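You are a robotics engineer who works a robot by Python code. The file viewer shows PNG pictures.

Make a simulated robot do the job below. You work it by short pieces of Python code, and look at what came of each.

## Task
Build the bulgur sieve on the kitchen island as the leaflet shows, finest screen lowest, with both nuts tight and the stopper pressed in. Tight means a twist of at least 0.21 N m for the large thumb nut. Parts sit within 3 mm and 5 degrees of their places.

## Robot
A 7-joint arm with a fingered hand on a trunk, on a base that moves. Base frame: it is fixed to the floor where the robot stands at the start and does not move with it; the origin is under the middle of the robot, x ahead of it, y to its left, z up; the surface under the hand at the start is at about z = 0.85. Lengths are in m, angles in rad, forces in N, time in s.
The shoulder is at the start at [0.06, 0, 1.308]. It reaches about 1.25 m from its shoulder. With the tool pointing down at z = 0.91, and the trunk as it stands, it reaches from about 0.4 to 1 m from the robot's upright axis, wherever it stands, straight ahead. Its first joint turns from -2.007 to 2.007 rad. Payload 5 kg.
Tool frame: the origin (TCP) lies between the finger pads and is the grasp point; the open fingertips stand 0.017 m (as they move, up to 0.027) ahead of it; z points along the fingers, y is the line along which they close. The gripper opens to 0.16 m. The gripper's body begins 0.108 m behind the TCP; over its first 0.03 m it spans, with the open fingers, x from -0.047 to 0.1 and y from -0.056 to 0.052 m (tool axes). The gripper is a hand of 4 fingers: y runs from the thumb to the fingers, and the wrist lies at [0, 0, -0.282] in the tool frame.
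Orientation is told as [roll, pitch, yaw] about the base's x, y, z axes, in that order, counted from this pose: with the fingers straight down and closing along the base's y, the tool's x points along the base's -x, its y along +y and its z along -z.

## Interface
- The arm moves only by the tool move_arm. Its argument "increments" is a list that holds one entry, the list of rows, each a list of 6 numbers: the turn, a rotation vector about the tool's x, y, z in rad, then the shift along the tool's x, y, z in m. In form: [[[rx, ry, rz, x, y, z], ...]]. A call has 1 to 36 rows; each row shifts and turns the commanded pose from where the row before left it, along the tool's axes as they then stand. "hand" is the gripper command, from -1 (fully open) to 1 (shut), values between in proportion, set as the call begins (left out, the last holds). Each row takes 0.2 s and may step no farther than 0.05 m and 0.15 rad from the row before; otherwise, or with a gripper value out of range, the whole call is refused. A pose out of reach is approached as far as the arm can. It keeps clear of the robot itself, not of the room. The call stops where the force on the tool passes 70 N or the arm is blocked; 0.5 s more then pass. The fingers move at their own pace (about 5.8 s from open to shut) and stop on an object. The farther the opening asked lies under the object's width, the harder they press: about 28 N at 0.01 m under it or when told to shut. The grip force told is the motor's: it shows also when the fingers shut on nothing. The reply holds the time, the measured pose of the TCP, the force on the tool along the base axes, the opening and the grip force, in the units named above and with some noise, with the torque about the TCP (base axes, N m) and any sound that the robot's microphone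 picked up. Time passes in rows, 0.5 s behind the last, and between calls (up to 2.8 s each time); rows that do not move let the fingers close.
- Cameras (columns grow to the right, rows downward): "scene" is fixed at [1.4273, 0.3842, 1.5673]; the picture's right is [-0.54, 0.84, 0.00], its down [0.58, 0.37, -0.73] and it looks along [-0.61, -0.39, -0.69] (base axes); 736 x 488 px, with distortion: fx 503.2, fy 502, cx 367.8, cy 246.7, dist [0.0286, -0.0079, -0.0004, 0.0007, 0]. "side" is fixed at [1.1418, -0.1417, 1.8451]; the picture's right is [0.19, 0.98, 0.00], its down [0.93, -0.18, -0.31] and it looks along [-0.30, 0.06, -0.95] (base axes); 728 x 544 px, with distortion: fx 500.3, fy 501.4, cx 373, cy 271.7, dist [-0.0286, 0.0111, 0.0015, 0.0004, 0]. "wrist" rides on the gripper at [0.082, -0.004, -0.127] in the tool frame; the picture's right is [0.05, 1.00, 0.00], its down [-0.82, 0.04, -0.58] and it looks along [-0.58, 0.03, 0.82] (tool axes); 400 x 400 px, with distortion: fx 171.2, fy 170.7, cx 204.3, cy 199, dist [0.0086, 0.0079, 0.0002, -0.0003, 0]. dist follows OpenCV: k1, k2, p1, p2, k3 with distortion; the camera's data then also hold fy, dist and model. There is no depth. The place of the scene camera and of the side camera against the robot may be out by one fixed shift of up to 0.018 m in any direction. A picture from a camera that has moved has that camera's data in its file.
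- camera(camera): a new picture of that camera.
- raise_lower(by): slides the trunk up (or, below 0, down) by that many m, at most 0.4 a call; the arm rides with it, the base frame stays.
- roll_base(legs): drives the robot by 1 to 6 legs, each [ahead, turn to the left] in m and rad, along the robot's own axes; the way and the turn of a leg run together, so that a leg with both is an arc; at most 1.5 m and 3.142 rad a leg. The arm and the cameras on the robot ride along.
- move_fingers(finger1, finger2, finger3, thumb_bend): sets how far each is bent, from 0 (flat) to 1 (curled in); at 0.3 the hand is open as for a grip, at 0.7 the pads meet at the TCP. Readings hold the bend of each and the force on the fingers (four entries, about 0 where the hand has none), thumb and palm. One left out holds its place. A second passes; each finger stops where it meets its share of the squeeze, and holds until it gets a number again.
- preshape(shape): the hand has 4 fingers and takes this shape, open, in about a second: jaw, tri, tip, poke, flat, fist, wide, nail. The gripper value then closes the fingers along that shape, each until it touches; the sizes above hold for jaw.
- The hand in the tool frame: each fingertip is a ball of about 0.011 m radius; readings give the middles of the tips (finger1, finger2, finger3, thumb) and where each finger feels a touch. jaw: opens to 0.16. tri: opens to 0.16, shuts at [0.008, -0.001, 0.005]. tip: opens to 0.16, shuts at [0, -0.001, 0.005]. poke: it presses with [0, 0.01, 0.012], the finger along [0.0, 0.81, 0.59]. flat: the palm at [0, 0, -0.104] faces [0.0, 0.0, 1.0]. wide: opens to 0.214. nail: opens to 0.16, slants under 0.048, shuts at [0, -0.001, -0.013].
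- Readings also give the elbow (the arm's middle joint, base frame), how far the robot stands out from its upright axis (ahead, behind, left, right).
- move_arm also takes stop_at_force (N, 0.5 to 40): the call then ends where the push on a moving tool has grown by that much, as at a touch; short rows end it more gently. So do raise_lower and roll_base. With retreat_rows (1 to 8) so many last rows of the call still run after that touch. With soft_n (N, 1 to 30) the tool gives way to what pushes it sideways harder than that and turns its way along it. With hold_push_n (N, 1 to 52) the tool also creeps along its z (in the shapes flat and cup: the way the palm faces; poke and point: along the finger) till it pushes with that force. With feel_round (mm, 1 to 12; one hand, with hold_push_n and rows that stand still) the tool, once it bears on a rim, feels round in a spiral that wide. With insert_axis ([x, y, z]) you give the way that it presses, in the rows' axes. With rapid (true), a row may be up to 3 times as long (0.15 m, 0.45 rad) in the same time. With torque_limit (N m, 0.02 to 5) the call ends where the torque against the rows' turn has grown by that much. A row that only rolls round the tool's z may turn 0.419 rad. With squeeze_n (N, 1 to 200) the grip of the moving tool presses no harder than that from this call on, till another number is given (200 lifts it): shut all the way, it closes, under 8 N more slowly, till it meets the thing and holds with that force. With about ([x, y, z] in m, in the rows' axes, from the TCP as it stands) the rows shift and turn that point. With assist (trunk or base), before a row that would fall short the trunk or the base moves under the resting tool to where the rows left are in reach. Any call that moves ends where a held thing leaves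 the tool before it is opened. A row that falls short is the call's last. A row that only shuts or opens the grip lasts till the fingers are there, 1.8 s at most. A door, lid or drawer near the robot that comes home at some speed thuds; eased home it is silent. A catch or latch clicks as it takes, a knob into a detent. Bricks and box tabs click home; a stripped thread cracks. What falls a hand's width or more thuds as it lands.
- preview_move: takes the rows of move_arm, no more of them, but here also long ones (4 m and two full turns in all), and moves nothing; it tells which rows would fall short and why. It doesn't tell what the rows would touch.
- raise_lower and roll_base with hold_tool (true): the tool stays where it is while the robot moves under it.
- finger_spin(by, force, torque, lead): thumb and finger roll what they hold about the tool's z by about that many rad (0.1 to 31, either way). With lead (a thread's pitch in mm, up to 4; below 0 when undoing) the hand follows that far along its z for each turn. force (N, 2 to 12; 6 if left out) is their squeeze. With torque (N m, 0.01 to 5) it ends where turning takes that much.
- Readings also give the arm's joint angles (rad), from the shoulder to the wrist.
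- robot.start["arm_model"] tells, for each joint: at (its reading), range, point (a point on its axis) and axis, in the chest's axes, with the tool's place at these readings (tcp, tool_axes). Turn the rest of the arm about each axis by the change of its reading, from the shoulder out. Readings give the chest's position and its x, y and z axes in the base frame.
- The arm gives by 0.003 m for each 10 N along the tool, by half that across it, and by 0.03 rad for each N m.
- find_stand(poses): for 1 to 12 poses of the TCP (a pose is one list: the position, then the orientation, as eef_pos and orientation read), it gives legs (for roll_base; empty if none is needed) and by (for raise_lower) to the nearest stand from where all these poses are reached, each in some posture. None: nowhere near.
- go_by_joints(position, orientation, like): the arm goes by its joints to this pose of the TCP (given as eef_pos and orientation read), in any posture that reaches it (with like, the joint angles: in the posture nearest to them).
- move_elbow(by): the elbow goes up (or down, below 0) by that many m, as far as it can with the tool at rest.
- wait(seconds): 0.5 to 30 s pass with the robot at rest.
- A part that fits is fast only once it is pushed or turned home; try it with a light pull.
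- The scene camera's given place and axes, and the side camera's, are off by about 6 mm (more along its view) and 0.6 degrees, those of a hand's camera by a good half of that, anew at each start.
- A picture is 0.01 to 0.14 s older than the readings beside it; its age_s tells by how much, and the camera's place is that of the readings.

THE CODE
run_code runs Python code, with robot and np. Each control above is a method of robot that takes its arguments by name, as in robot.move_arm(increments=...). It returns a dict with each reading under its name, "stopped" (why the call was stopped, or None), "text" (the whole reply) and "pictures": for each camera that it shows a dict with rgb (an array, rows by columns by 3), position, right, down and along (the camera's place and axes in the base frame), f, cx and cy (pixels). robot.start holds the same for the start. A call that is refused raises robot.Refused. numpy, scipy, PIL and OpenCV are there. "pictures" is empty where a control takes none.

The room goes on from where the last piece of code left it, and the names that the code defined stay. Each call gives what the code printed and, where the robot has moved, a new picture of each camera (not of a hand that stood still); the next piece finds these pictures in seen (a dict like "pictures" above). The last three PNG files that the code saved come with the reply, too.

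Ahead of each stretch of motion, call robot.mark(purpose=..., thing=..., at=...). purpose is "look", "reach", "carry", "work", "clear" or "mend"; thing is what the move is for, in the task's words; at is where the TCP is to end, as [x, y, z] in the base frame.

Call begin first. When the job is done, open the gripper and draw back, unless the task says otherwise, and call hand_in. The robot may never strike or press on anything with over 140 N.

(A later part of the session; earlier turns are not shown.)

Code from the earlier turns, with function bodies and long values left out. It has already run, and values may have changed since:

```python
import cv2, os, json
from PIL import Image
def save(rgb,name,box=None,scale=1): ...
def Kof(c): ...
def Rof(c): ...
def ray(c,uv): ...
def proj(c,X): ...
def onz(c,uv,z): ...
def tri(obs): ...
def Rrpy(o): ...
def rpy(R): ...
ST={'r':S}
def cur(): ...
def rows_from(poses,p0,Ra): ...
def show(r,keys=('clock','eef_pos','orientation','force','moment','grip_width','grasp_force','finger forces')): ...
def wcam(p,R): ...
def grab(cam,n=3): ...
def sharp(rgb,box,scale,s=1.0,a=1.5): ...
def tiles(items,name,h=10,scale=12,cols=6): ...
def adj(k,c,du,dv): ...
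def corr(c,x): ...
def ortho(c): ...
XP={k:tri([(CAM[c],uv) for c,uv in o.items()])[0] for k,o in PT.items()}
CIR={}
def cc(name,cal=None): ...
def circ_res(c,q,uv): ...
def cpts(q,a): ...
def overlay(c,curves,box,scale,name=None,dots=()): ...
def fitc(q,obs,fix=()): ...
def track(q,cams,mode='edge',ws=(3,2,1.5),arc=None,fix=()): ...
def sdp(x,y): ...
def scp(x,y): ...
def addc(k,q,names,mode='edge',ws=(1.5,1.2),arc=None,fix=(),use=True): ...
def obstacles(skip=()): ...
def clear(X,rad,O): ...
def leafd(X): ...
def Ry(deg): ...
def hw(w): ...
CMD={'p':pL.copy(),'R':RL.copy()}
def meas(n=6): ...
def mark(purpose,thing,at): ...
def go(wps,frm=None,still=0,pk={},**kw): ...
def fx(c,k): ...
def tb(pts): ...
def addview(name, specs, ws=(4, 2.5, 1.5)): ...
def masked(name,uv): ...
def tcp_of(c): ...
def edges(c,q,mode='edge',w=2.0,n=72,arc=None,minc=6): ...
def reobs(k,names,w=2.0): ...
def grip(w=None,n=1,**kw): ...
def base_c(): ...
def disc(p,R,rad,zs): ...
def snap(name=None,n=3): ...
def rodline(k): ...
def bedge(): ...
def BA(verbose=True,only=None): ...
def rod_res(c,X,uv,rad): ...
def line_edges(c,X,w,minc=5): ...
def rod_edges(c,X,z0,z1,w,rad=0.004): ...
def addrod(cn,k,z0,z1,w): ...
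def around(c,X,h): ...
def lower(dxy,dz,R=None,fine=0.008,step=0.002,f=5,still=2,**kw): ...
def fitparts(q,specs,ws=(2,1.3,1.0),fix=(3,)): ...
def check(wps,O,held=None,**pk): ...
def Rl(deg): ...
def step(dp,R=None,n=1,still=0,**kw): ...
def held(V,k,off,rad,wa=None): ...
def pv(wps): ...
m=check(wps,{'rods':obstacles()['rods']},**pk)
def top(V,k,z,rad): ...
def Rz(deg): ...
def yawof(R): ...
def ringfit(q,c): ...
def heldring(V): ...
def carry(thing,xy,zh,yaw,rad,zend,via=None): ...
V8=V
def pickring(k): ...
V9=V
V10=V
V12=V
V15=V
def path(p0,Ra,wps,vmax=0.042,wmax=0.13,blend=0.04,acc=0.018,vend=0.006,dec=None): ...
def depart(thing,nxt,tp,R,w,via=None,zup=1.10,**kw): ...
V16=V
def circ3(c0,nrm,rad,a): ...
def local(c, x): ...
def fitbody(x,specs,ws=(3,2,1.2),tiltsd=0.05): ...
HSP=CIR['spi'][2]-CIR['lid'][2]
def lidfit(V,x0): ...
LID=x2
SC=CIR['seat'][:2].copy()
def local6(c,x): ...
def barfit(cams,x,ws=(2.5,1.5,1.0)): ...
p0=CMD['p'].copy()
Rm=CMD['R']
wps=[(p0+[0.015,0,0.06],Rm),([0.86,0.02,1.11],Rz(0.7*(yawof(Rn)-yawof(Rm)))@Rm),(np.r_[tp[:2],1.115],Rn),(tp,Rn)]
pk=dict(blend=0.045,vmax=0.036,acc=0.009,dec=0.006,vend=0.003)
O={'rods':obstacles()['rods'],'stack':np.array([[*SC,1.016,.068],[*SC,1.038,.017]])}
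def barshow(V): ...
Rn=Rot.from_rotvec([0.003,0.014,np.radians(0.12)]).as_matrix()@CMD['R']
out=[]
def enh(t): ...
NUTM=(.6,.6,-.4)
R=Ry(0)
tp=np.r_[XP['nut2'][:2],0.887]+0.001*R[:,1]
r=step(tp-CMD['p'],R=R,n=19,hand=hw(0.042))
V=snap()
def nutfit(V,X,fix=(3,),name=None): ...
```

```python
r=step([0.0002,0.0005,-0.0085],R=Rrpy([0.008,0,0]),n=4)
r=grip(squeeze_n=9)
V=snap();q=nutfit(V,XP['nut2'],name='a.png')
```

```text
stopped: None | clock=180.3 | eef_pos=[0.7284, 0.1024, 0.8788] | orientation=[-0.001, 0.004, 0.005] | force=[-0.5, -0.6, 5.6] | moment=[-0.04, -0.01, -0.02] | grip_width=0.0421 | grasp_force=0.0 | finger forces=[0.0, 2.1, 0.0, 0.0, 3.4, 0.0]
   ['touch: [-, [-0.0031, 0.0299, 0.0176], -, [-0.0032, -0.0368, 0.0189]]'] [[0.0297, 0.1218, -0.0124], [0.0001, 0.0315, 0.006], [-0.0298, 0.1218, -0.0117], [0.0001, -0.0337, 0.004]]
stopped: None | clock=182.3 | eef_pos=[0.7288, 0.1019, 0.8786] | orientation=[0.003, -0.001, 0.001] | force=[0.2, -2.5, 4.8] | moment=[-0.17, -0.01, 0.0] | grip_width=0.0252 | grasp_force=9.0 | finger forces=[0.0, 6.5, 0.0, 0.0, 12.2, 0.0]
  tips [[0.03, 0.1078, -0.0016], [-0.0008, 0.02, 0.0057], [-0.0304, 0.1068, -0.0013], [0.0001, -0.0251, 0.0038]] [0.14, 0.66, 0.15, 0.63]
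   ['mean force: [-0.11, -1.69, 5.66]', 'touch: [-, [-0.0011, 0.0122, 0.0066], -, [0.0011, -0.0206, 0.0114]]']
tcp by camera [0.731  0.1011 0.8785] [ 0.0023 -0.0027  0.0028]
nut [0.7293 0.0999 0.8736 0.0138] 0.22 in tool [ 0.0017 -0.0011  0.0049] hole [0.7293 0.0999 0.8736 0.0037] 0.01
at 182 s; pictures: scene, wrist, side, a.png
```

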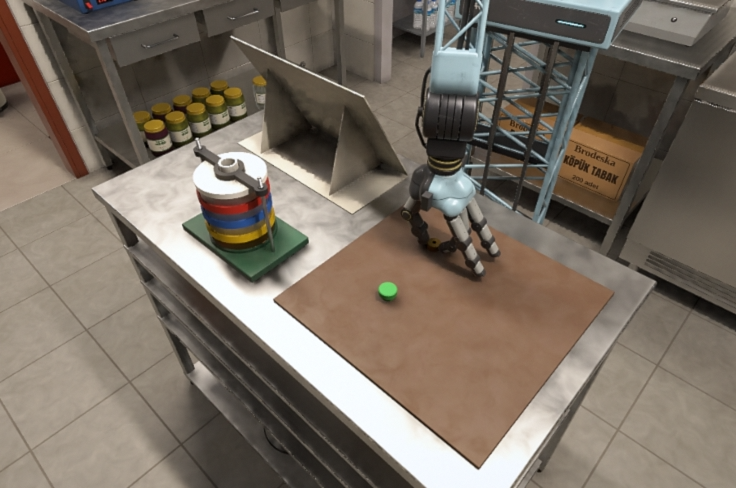

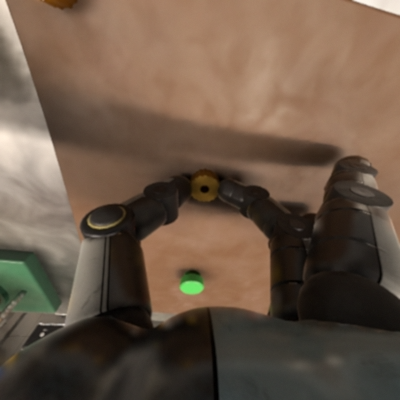

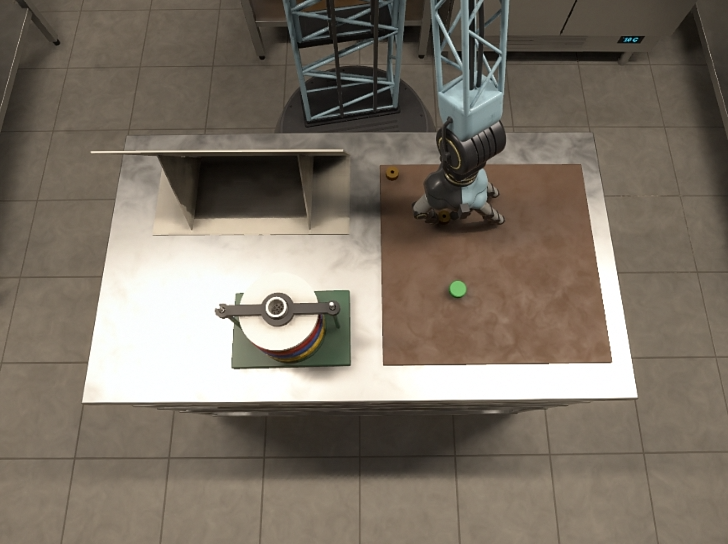

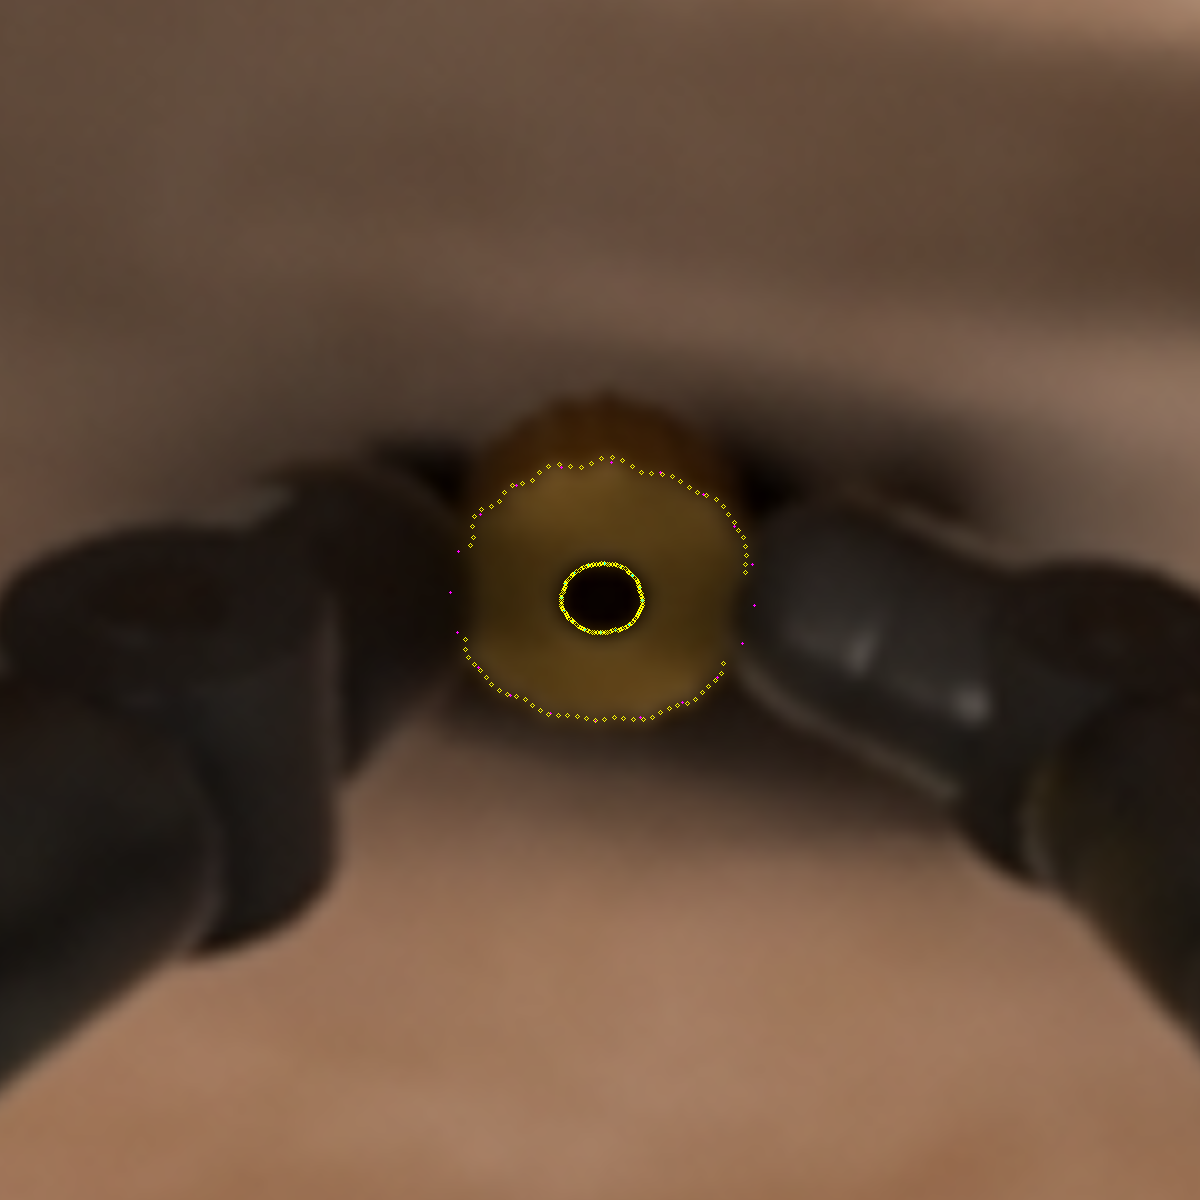

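```python
V25=V
mark('carry','thumb nut',np.r_[XP['rod1'][:2],1.067])
r=step([0,0,0.022],n=3)
V=snap();q=nutfit(V,V['p']+V['R']@[0.001,-0.001,0.0055]);NOFF=V['R'].T@(q[:3]-V['p'])
assert not r['stopped'] and r['finger forces'][4]>4 and np.linalg.norm(NOFF-[0.001,-0.001,0.0055])<0.004
Rm=CMD['R'];Rn=Rz(25)@Rm;p0=CMD['p'].copy();tp=np.r_[XP['rod1'][:2]-(Rn@[0.001,-0.001,0])[:2],1.107]
wps=[(p0+[0.01,0,0.07],Rm),([0.86,-0.05,1.125],Rz(15)@Rm),(np.r_[tp[:2],1.125],Rn),(tp,Rn)]
HS=np.array([[.03,.115,-.005],[-.03,.115,-.005],[0,.03,.006],[0,-.03,.004],[0,-.06,-.04],[0,.06,-.04],[.082,0,-.127],[-.06,0,-.11]])
pk=dict(blend=0.045,vmax=0.04,acc=0.011,dec=0.007,vend=0.003)
m=check(wps,O,**pk);assert m[0]>0.04 and m[1]>0.02
r=go(wps,pk=pk);print(r['joint angles'])
V=snap();q=nutfit(V,V['p']+V['R']@NOFF,name='a.png')
def asm(): return [np.r_[XP['rod1'],.0031],np.r_[XP['rod2'],.0031],np.r_[XP['rod1'][:2],1.0253,.012],np.r_[XP['rod2'][:2],1.0253,.012],np.r_[SC,1.0253,.028],np.r_[LID[:3],.0675],np.r_[LID[:2],LID[2]+HSP,.0127],bedge()]
overlay(V['w'],[q]+asm(),(130,60,400,290),6,'b.png');
```

```text
stopped: None | clock=183.4 | eef_pos=[0.7275, 0.1031, 0.8991] | orientation=[0.007, 0.001, 0.003] | force=[0.3, -0.2, -0.5] | moment=[-0.01, -0.02, 0.01] | grip_width=0.0246 | grasp_force=8.8 | finger forces=[0.1, 7.1, 0.1, 0.0, 7.1, 0.1]
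   ['touch: [-, [-0.0008, 0.0115, 0.0064], -, [0.0005, -0.0151, 0.0042]]'] [[0.0309, 0.0961, 0.0035], [-0.0008, 0.02, 0.0057], [-0.0309, 0.1017, 0.0022], [0.0001, -0.0251, 0.0038]]
tcp by camera [0.7288 0.1034 0.8988] [0.008  0.0018 0.0029]
nut [0.7299 0.1026 0.8882 0.0138] 0.21 in tool [-0.001  -0.0009  0.0106] hole [0.7305 0.1027 0.8882 0.004 ] 0.01
Traceback (most recent call last):
  File "code65", line 6, in <module>
    assert not r['stopped'] and r['finger forces'][4]>4 and np.linalg.norm(NOFF-[0.001,-0.001,0.0055])<0.004
           ^^^^^^^^^^^^^^^^^^^^^^^^^^^^^^^^^^^^^^^^^^^^^^^^^^^^^^^^^^^^^^^^^^^^^^^^^^^^^^^^^^^^^^^^^^^^^^^^^
AssertionError
at 183 s; pictures: scene, wrist, side
```

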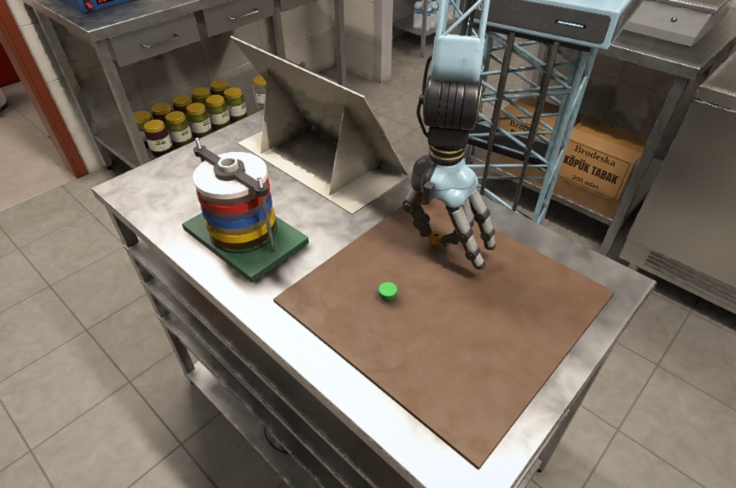

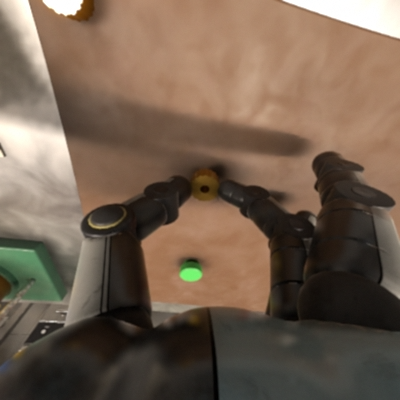

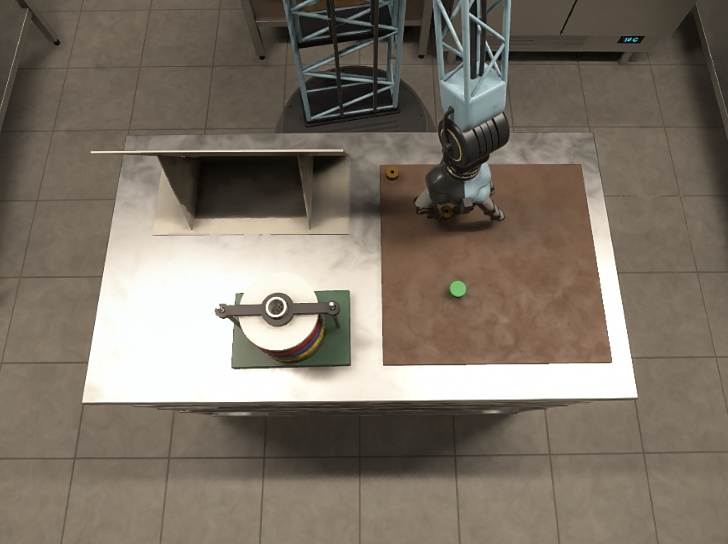

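```python
V26=V
def enh2(t): return np.clip(255*(t.astype(float)/150)**0.8,0,255).astype(np.uint8)
box=(174,156,234,216)
Image.fromarray(np.hstack([enh2(overlay(v['w'],[],box,13)) for v in(V25,V)])).save('a.png')
X=V['p']+V['R']@[0.001,-0.001,0.006]
Image.fromarray(np.hstack([enh2(overlay(V[j],[np.r_[X,.014],np.r_[X-[0,0,.013],.014]],around(V[j],X,18),20)) for j in 'sd'])).save('b.png')
```

```text
at 183 s; pictures: a.png, b.png
```

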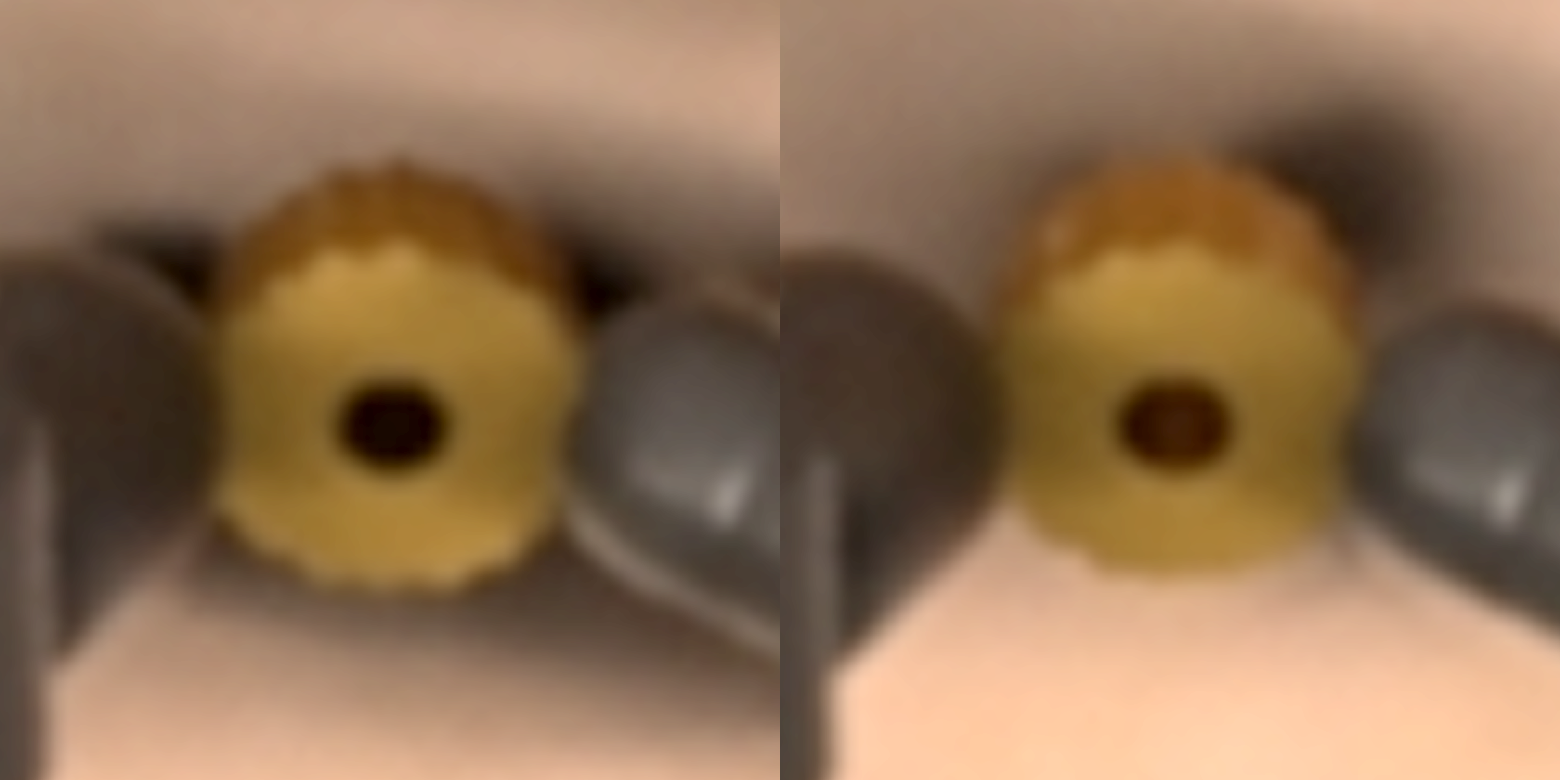

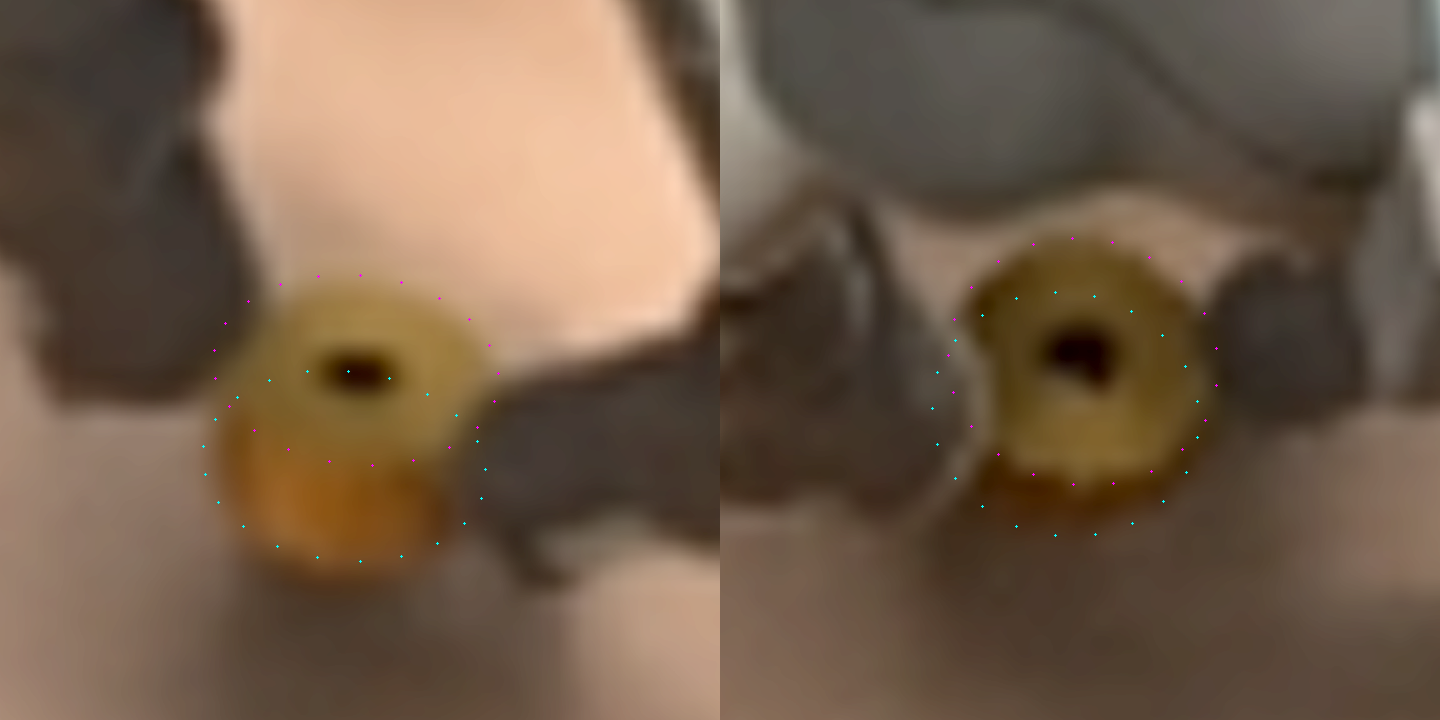

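```python
NOFF=np.array([0.001,-0.001,0.006])
Rm=CMD['R'];Rn=Rz(20)@Rm;p0=CMD['p'].copy();tp=np.r_[XP['rod1'][:2]-(Rn@[0.001,-0.001,0])[:2],1.107]
wps=[(p0+[0.01,0,0.07],Rm),([0.86,-0.05,1.125],Rz(12)@Rm),(np.r_[tp[:2],1.125],Rn),(tp,Rn)]
HS=np.array([[.03,.115,-.005],[-.03,.115,-.005],[0,.03,.006],[0,-.03,.004],[0,-.06,-.04],[0,.06,-.04],[.082,0,-.127],[-.06,0,-.11]])
pk=dict(blend=0.045,vmax=0.04,acc=0.011,dec=0.007,vend=0.003)
m=check(wps,O,**pk);assert m[0]>0.04 and m[1]>0.02
r=go(wps,pk=pk);print(r['joint angles'],r['fingertips'])
V=snap()
def hole(V,zt=0.006):
    X=V['p']+V['R']@[NOFF[0],NOFF[1],zt]
    q,e,o=fitparts(np.r_[X,.0038],[(V['w'],(-.6,-.6,.4),None)],fix=(2,),ws=(3,2,1));print('hole',q,e,'in tool',V['R'].T@(q[:3]-V['p']));return q
q=hole(V)
def asm(): return [np.r_[XP['rod1'],.0031],np.r_[XP['rod2'],.0031],np.r_[XP['rod1'][:2],1.0253,.012],np.r_[XP['rod2'][:2],1.0253,.012],np.r_[SC,1.0253,.028],np.r_[LID[:3],.0675],np.r_[LID[:2],LID[2]+HSP,.0127],bedge()]
def nutcv(q): return [np.r_[q[:3],.014],np.r_[q[:3]-[0,0,.014],.014]]
overlay(V['w'],nutcv(q)+asm(),(150,90,330,240),9,'a.png')
Image.fromarray(np.hstack([overlay(V[j],nutcv(q)+asm(),around(V[j],q[:3]-[0,0,.03],32),12) for j in 'sd'])).save('b.png')
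```

```text
20 min clear [0.131 0.044]
stopped: None | clock=187.9 | eef_pos=[0.8963, -0.336, 1.1055] | orientation=[0.004, 0.002, 0.348] | force=[-0.2, -0.8, -0.5] | moment=[0.0, -0.02, 0.01] | grip_width=0.0246 | grasp_force=8.7 | finger forces=[0.0, 7.1, 0.1, 0.1, 7.0, 0.0]
  rows 20 err [ 0.0022  0.0015 -0.0015] [-0.0044  0.0005 -0.0011]
   ['touch: [-, [-0.0005, 0.0116, 0.0057], -, [0.0014, -0.0156, 0.0042]]']
[0.592, 0.892, 0.302, 1.253, -0.269, 1.04, -2.176] [[0.0312, 0.0955, 0.0037], [-0.0008, 0.02, 0.0057], [-0.0309, 0.1017, 0.0022], [0.0001, -0.0251, 0.0038]]
tcp by camera [ 0.8975 -0.3373  1.1066] [0.0071 0.0015 0.3481]
hole [ 0.8966 -0.3384  1.1006  0.0041] 0.1 in tool [ 0.0011 -0.0008  0.006 ]
at 188 s; pictures: scene, wrist, side, a.png, b.png
```

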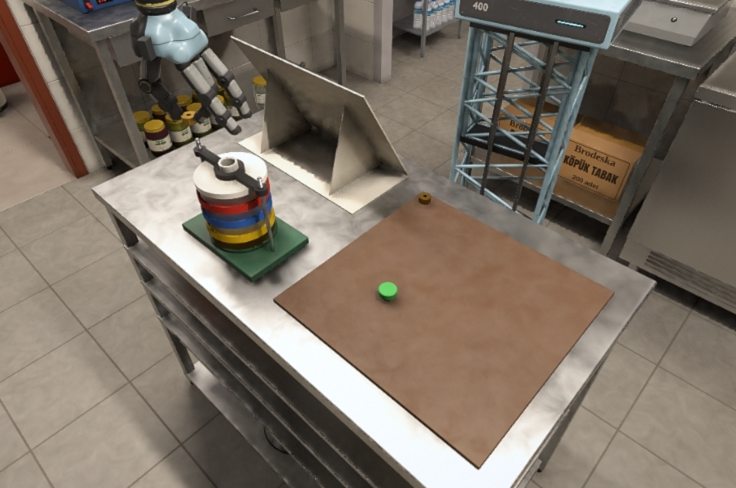

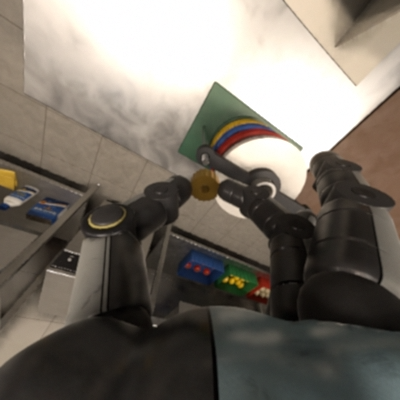

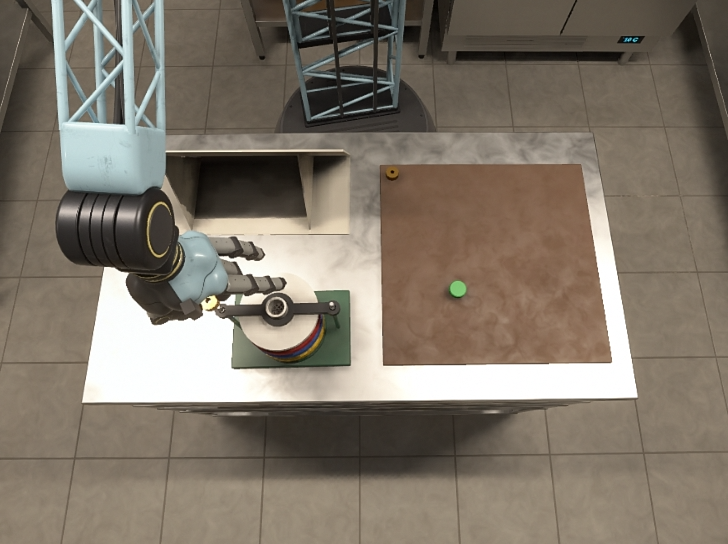

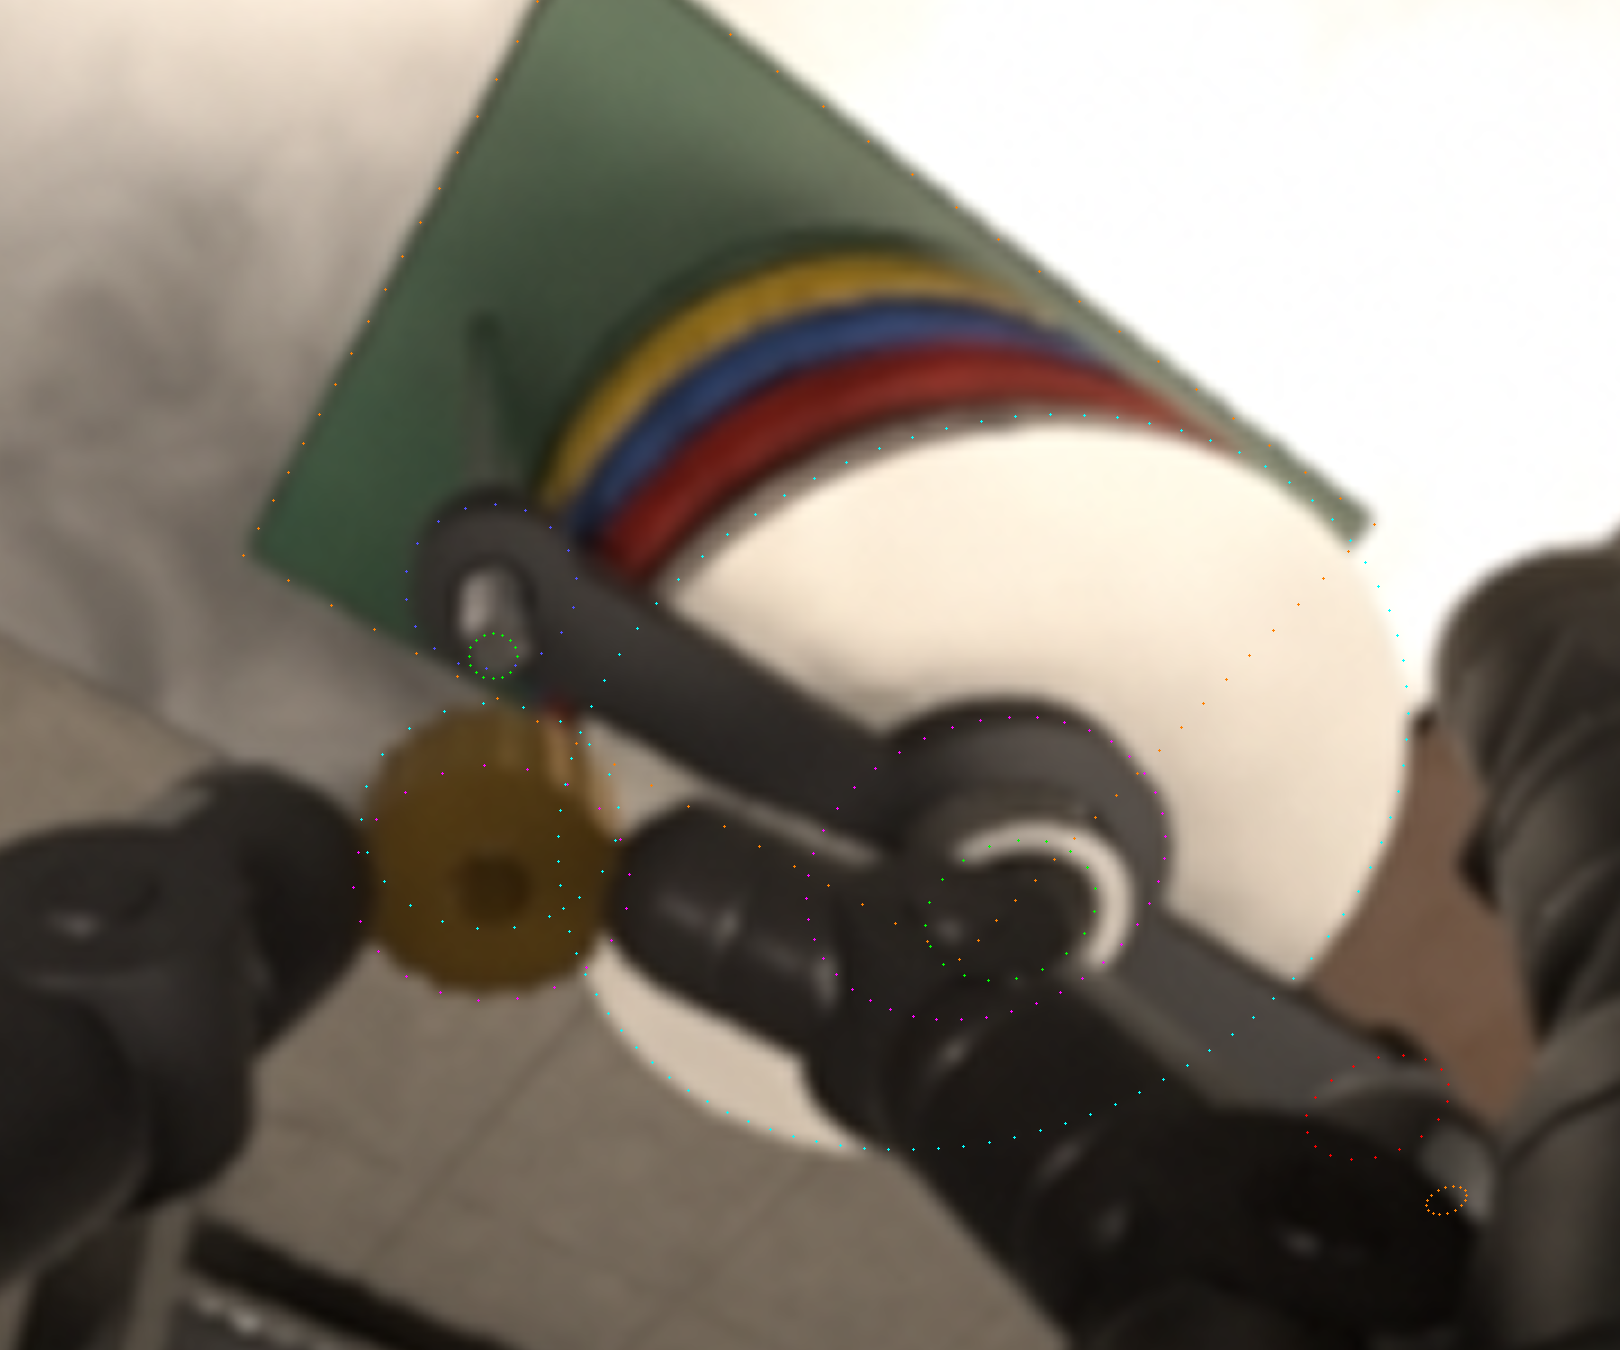

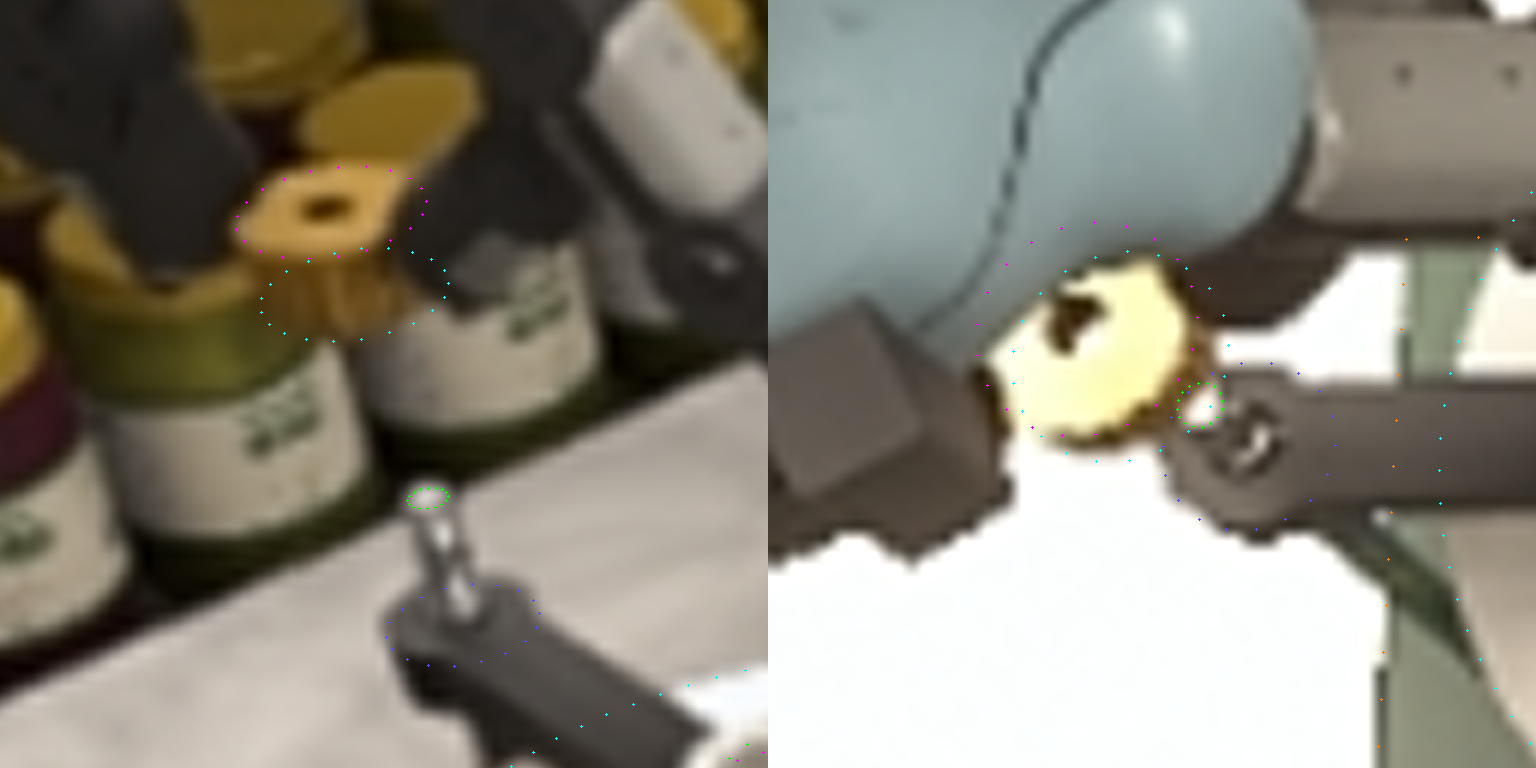

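```python
V=snap()
q=nutfit(V,V['p']+V['R']@NOFF)
R1=np.array([0.8935,-0.3388,1.049]);R2=np.array([0.9213,-0.1571,1.049])
a=overlay(V['w'],[q,np.r_[R1,.004]],(0,0,400,400),2.2)
b=overlay(V['s'],nutcv(q)+[np.r_[R1,.004]],around(V['s'],R1,55),8)
c=overlay(V['d'],nutcv(q)+[np.r_[R1,.004]],around(V['d'],R1,55),8)
Image.fromarray(np.hstack([a,b[:880],c[:880]])).save('a.png')
```

```text
tcp by camera [ 0.8975 -0.3373  1.1066] [0.0071 0.0015 0.3481]
nut [ 0.9068 -0.3345  1.0991  0.0138] 0.27 in tool [-0.0097 -0.0006  0.0075] hole [ 0.8791 -0.3454  1.0991  0.0329] 0.19
at 188 s; pictures: none, as the robot has not moved
```

```python
import os;print(os.getcwd())
qh=hole(V)
a=overlay(V['w'],[qh,np.r_[qh[:3],.014],np.r_[R1,.004]],(100,100,300,300),4.4)
b=overlay(V['s'],nutcv(qh)+[np.r_[R1,.004]],around(V['s'],R1+[0,0,.02],55),8)
c=overlay(V['d'],nutcv(qh)+[np.r_[R1,.004]],around(V['d'],R1,55),8)
Image.fromarray(np.hstack([a[:880],b[:880],c[:880]])).save('n1.png')
```

```text
/workdir/runs/start0
hole [ 0.8966 -0.3383  1.1006  0.004 ] 0.1 in tool [ 0.0011 -0.0007  0.006 ]
at 188 s; pictures: none, as the robot has not moved
```

View /workdir/runs/start0/n1.png

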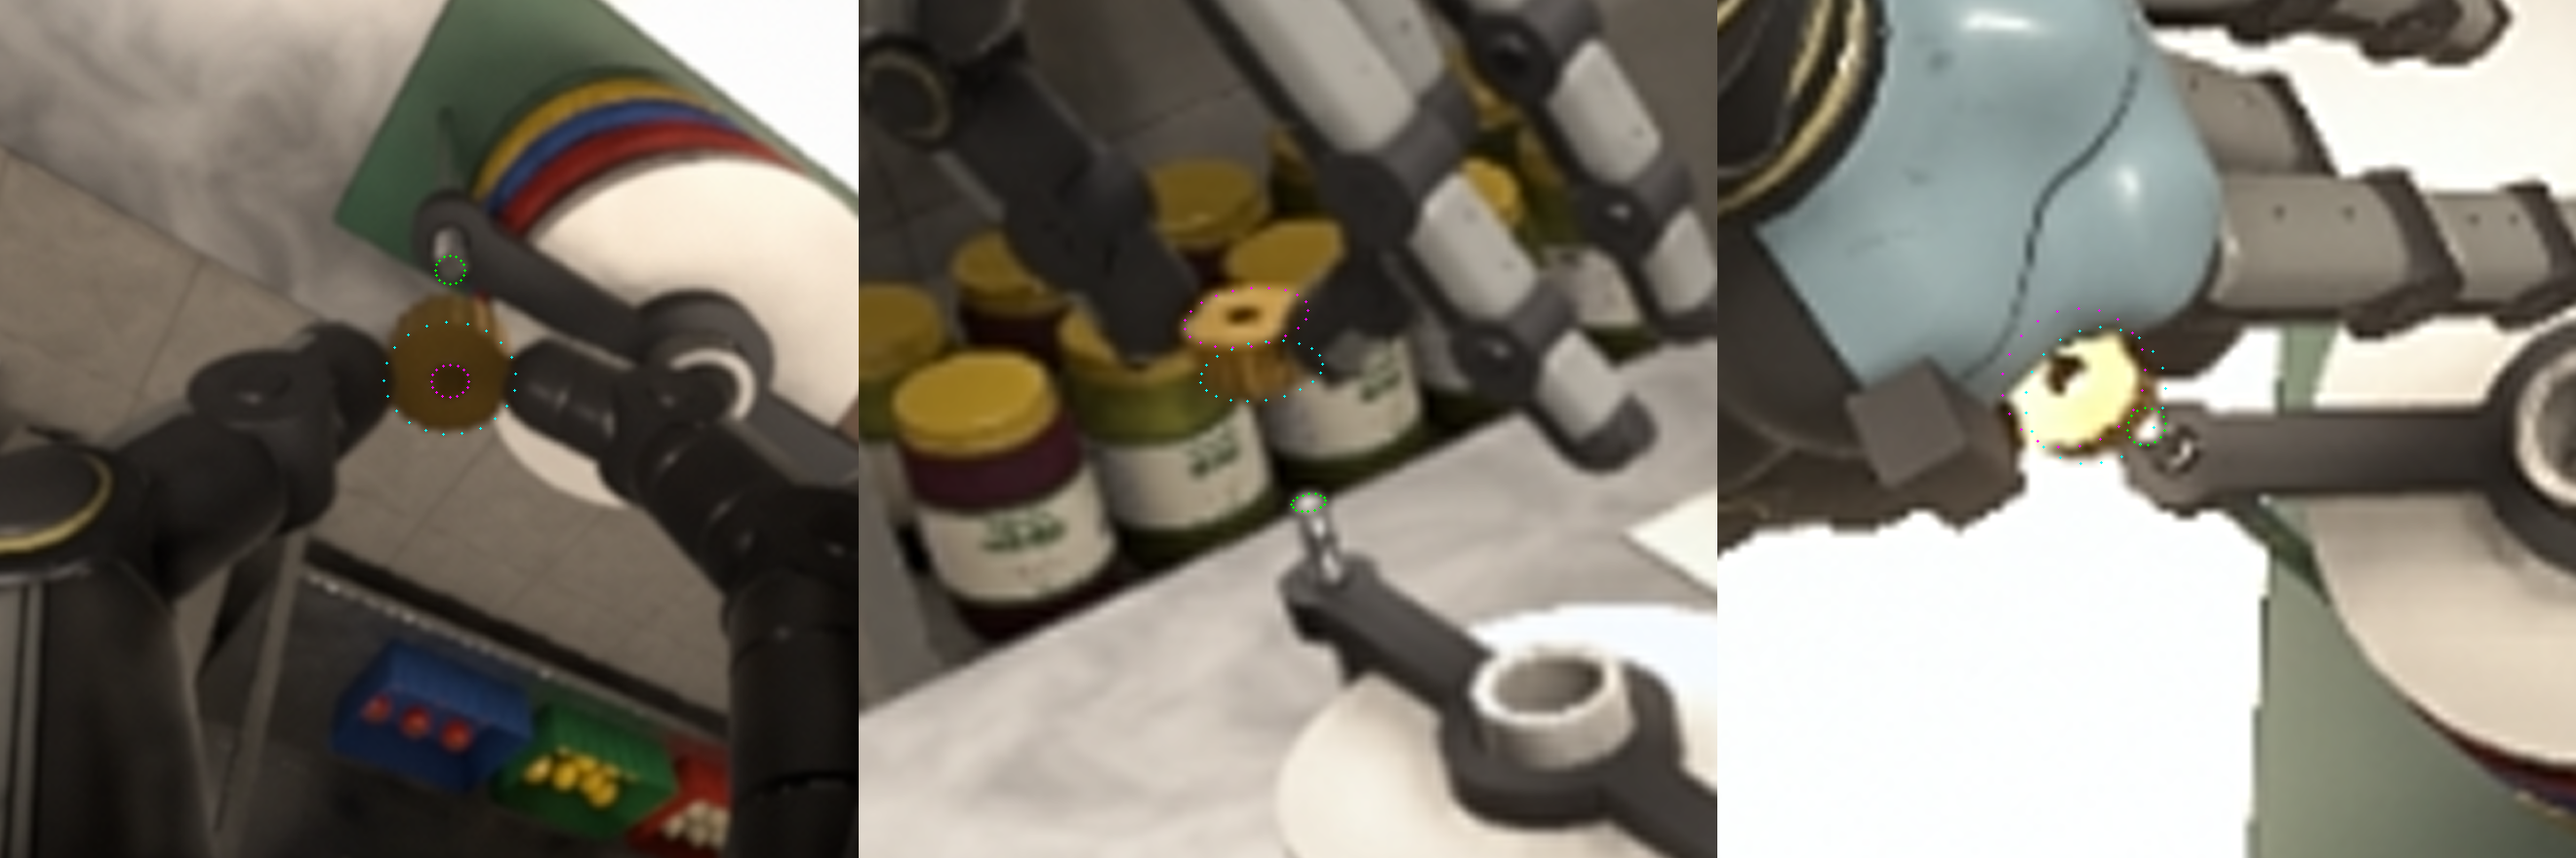

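```python
mark('carry','thumb nut',[0.8942,-0.3378,1.068])
p0=CMD['p'].copy()
r=go([(p0+[-0.0027,-0.0002,-0.0335],CMD['R'])],pk=dict(vmax=0.010,acc=0.005,vend=0.002))
V=snap();qh=hole(V)
def three(V,curves,X,name,h=40,hw_=70):
    a=overlay(V['w'],curves,around(V['w'],X,hw_),800/(2*hw_))
    b=overlay(V['s'],curves,around(V['s'],X,h),800/(2*h))
    c=overlay(V['d'],curves,around(V['d'],X,h),800/(2*h))
    Image.fromarray(np.hstack([a[:799],b[:799],c[:799]])).save(name)
three(V,nutcv(qh)+[np.r_[R1,.004],qh],R1+[0,0,.01],'n2.png')
```

```text
stopped: None | clock=189.3 | eef_pos=[0.8929, -0.339, 1.0736] | orientation=[0.004, 0.003, 0.348] | force=[1.1, 0.1, 0.4] | moment=[0.0, 0.03, 0.0] | grip_width=0.0246 | grasp_force=9.1 | finger forces=[0.1, 7.1, 0.0, 0.0, 7.1, 0.0]
  rows 6 err [ 0.0015 -0.0013  0.0001] [-0.0048  0.0015 -0.0011]
   ['touch: [-, [-0.0006, 0.0124, 0.0061], -, [0.0014, -0.0142, 0.0037]]']
tcp by camera [ 0.8946 -0.3382  1.0725] [0.0052 0.0019 0.3461]
hole [ 0.8939 -0.3396  1.0665  0.0042] 0.1 in tool [ 0.0011 -0.0011  0.006 ]
at 189 s; pictures: scene, wrist, side
```

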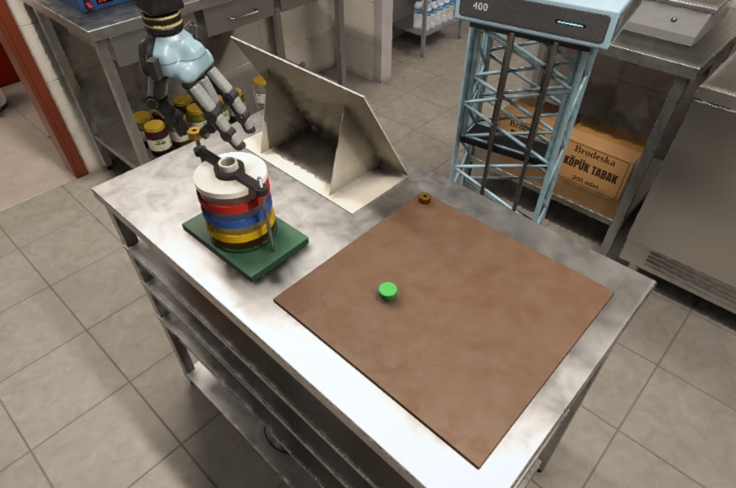

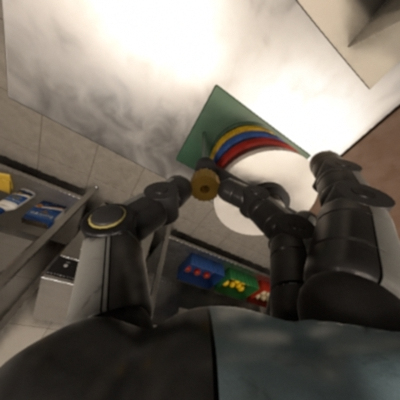

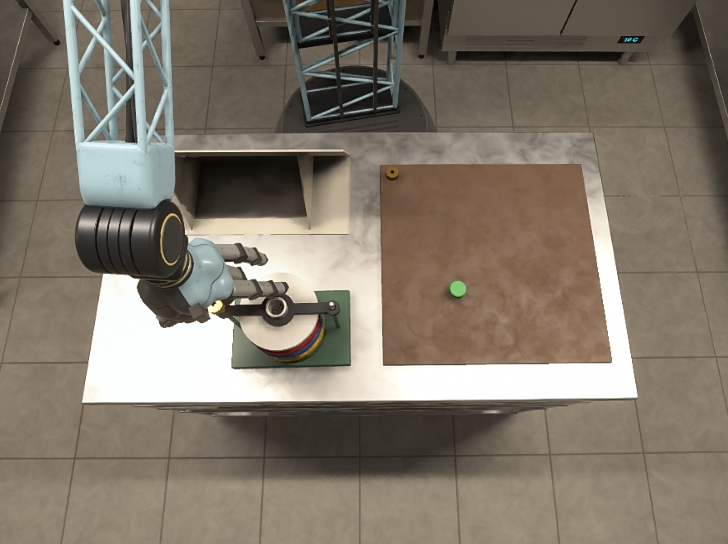

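View /workdir/runs/start0/n2.png

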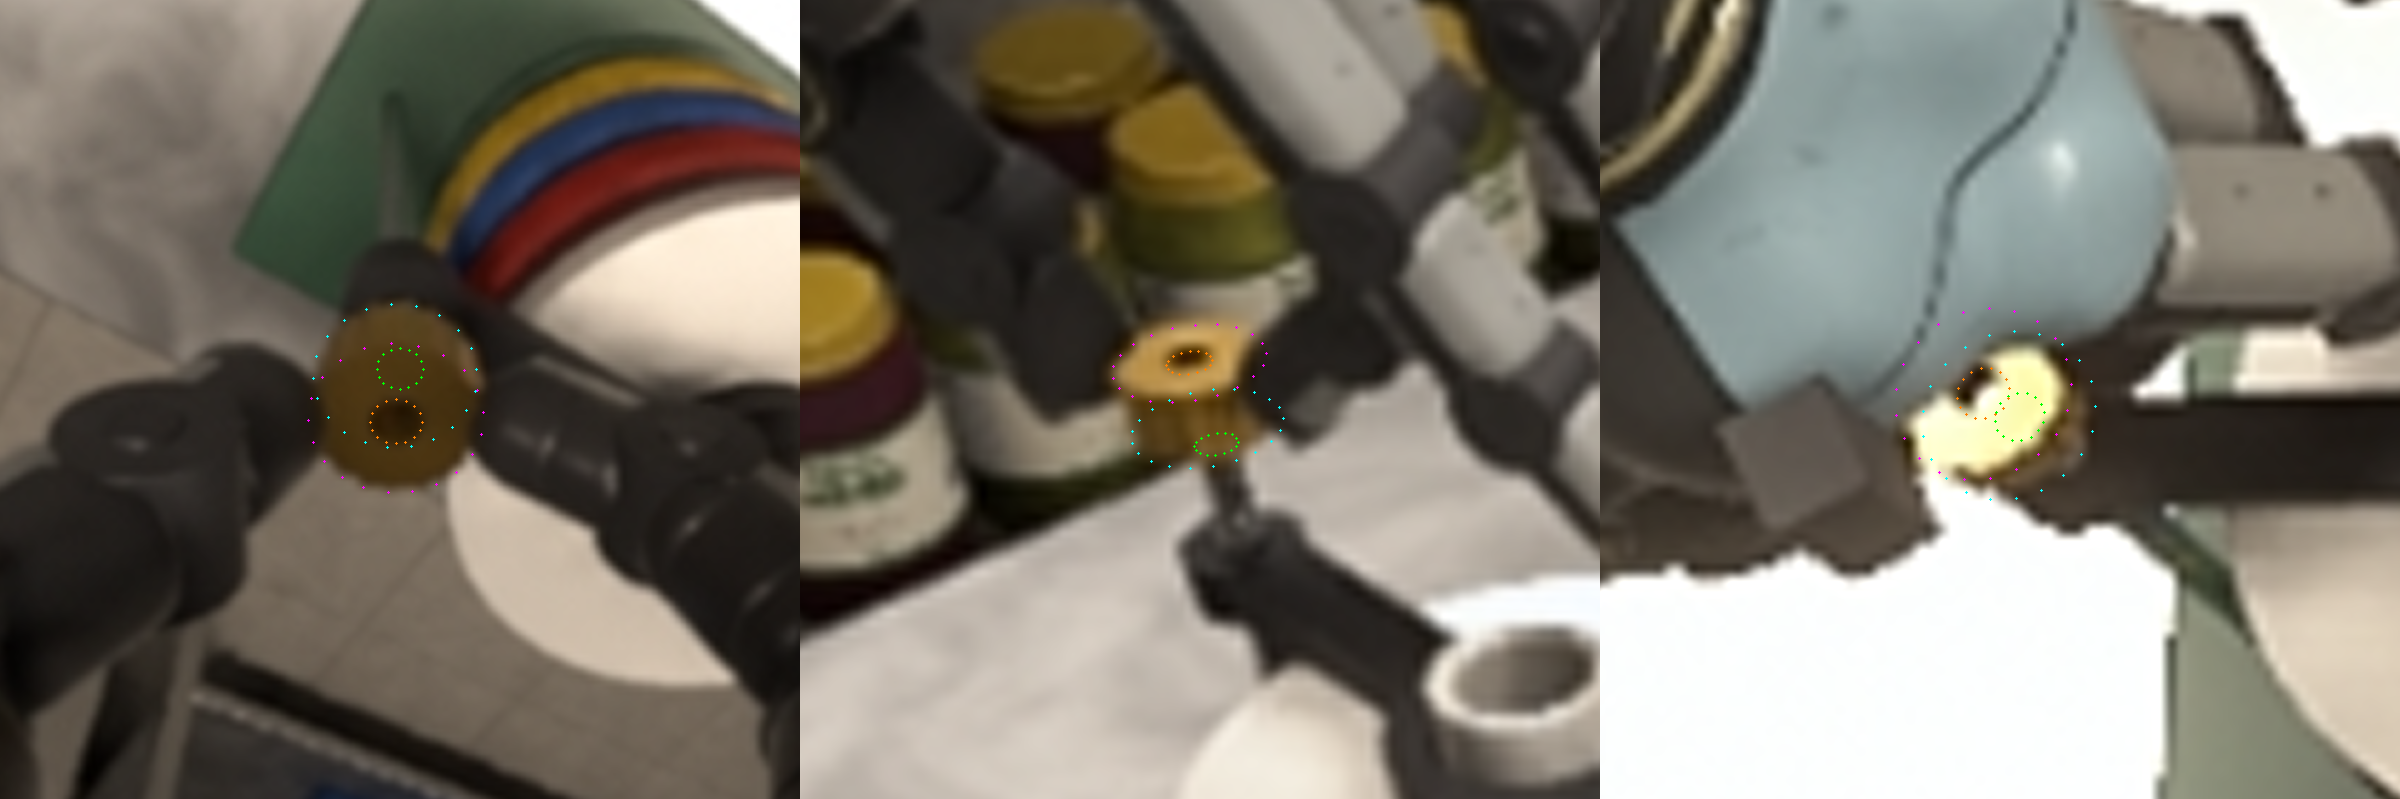

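```python
res=[]
for i in range(4):
    V=snap();qh=hole(V)
    qs,e,o=fitparts(np.r_[qh[:3],.0038],[(V['s'],(-.6,-.6,.4),None)],fix=(2,3),ws=(1.5,1))
    qt,e2,o2=fitparts(np.r_[qh[:3],.0135],[(V['s'],(.5,.5,.1),(-120,40)),(V['d'],(.5,.5,.1),(-70,70))],fix=(),ws=(1.5,1))
    print(qs,e,qt,e2);res.append(np.r_[qh[:3],qs[:3],qt])
print(np.mean(res,0))
```

```text
tcp by camera [ 0.8946 -0.3382  1.0725] [0.0052 0.0019 0.3461]
hole [ 0.8939 -0.3395  1.0665  0.0042] 0.07 in tool [ 0.0011 -0.0011  0.006 ]
[ 0.8924 -0.3413  1.0665  0.0038] 0.08 [ 0.8935 -0.3404  1.0665  0.0128] 0.12
tcp by camera [ 0.8946 -0.3382  1.0725] [0.0052 0.0019 0.3461]
hole [ 0.8939 -0.3395  1.0665  0.0042] 0.01 in tool [ 0.0011 -0.0011  0.006 ]
[ 0.8924 -0.3413  1.0665  0.0038] 0.08 [ 0.8936 -0.3404  1.0666  0.0127] 0.13
tcp by camera [ 0.8946 -0.3382  1.0725] [0.0052 0.0019 0.3461]
hole [ 0.8939 -0.3396  1.0665  0.0042] 0.1 in tool [ 0.0011 -0.0011  0.006 ]
[ 0.8924 -0.3413  1.0665  0.0038] 0.07 [ 0.8935 -0.3404  1.0665  0.0128] 0.12
tcp by camera [ 0.8946 -0.3382  1.0725] [0.0052 0.0019 0.3461]
hole [ 0.8939 -0.3396  1.0665  0.0042] 0.1 in tool [ 0.0011 -0.0011  0.006 ]
[ 0.8924 -0.3413  1.0665  0.0038] 0.08 [ 0.8936 -0.3404  1.0666  0.0127] 0.13
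[ 0.8939 -0.3396  1.0665  0.8924 -0.3413  1.0665  0.8935 -0.3404  1.0666  0.0127]
at 189 s; pictures: none, as the robot has not moved
```

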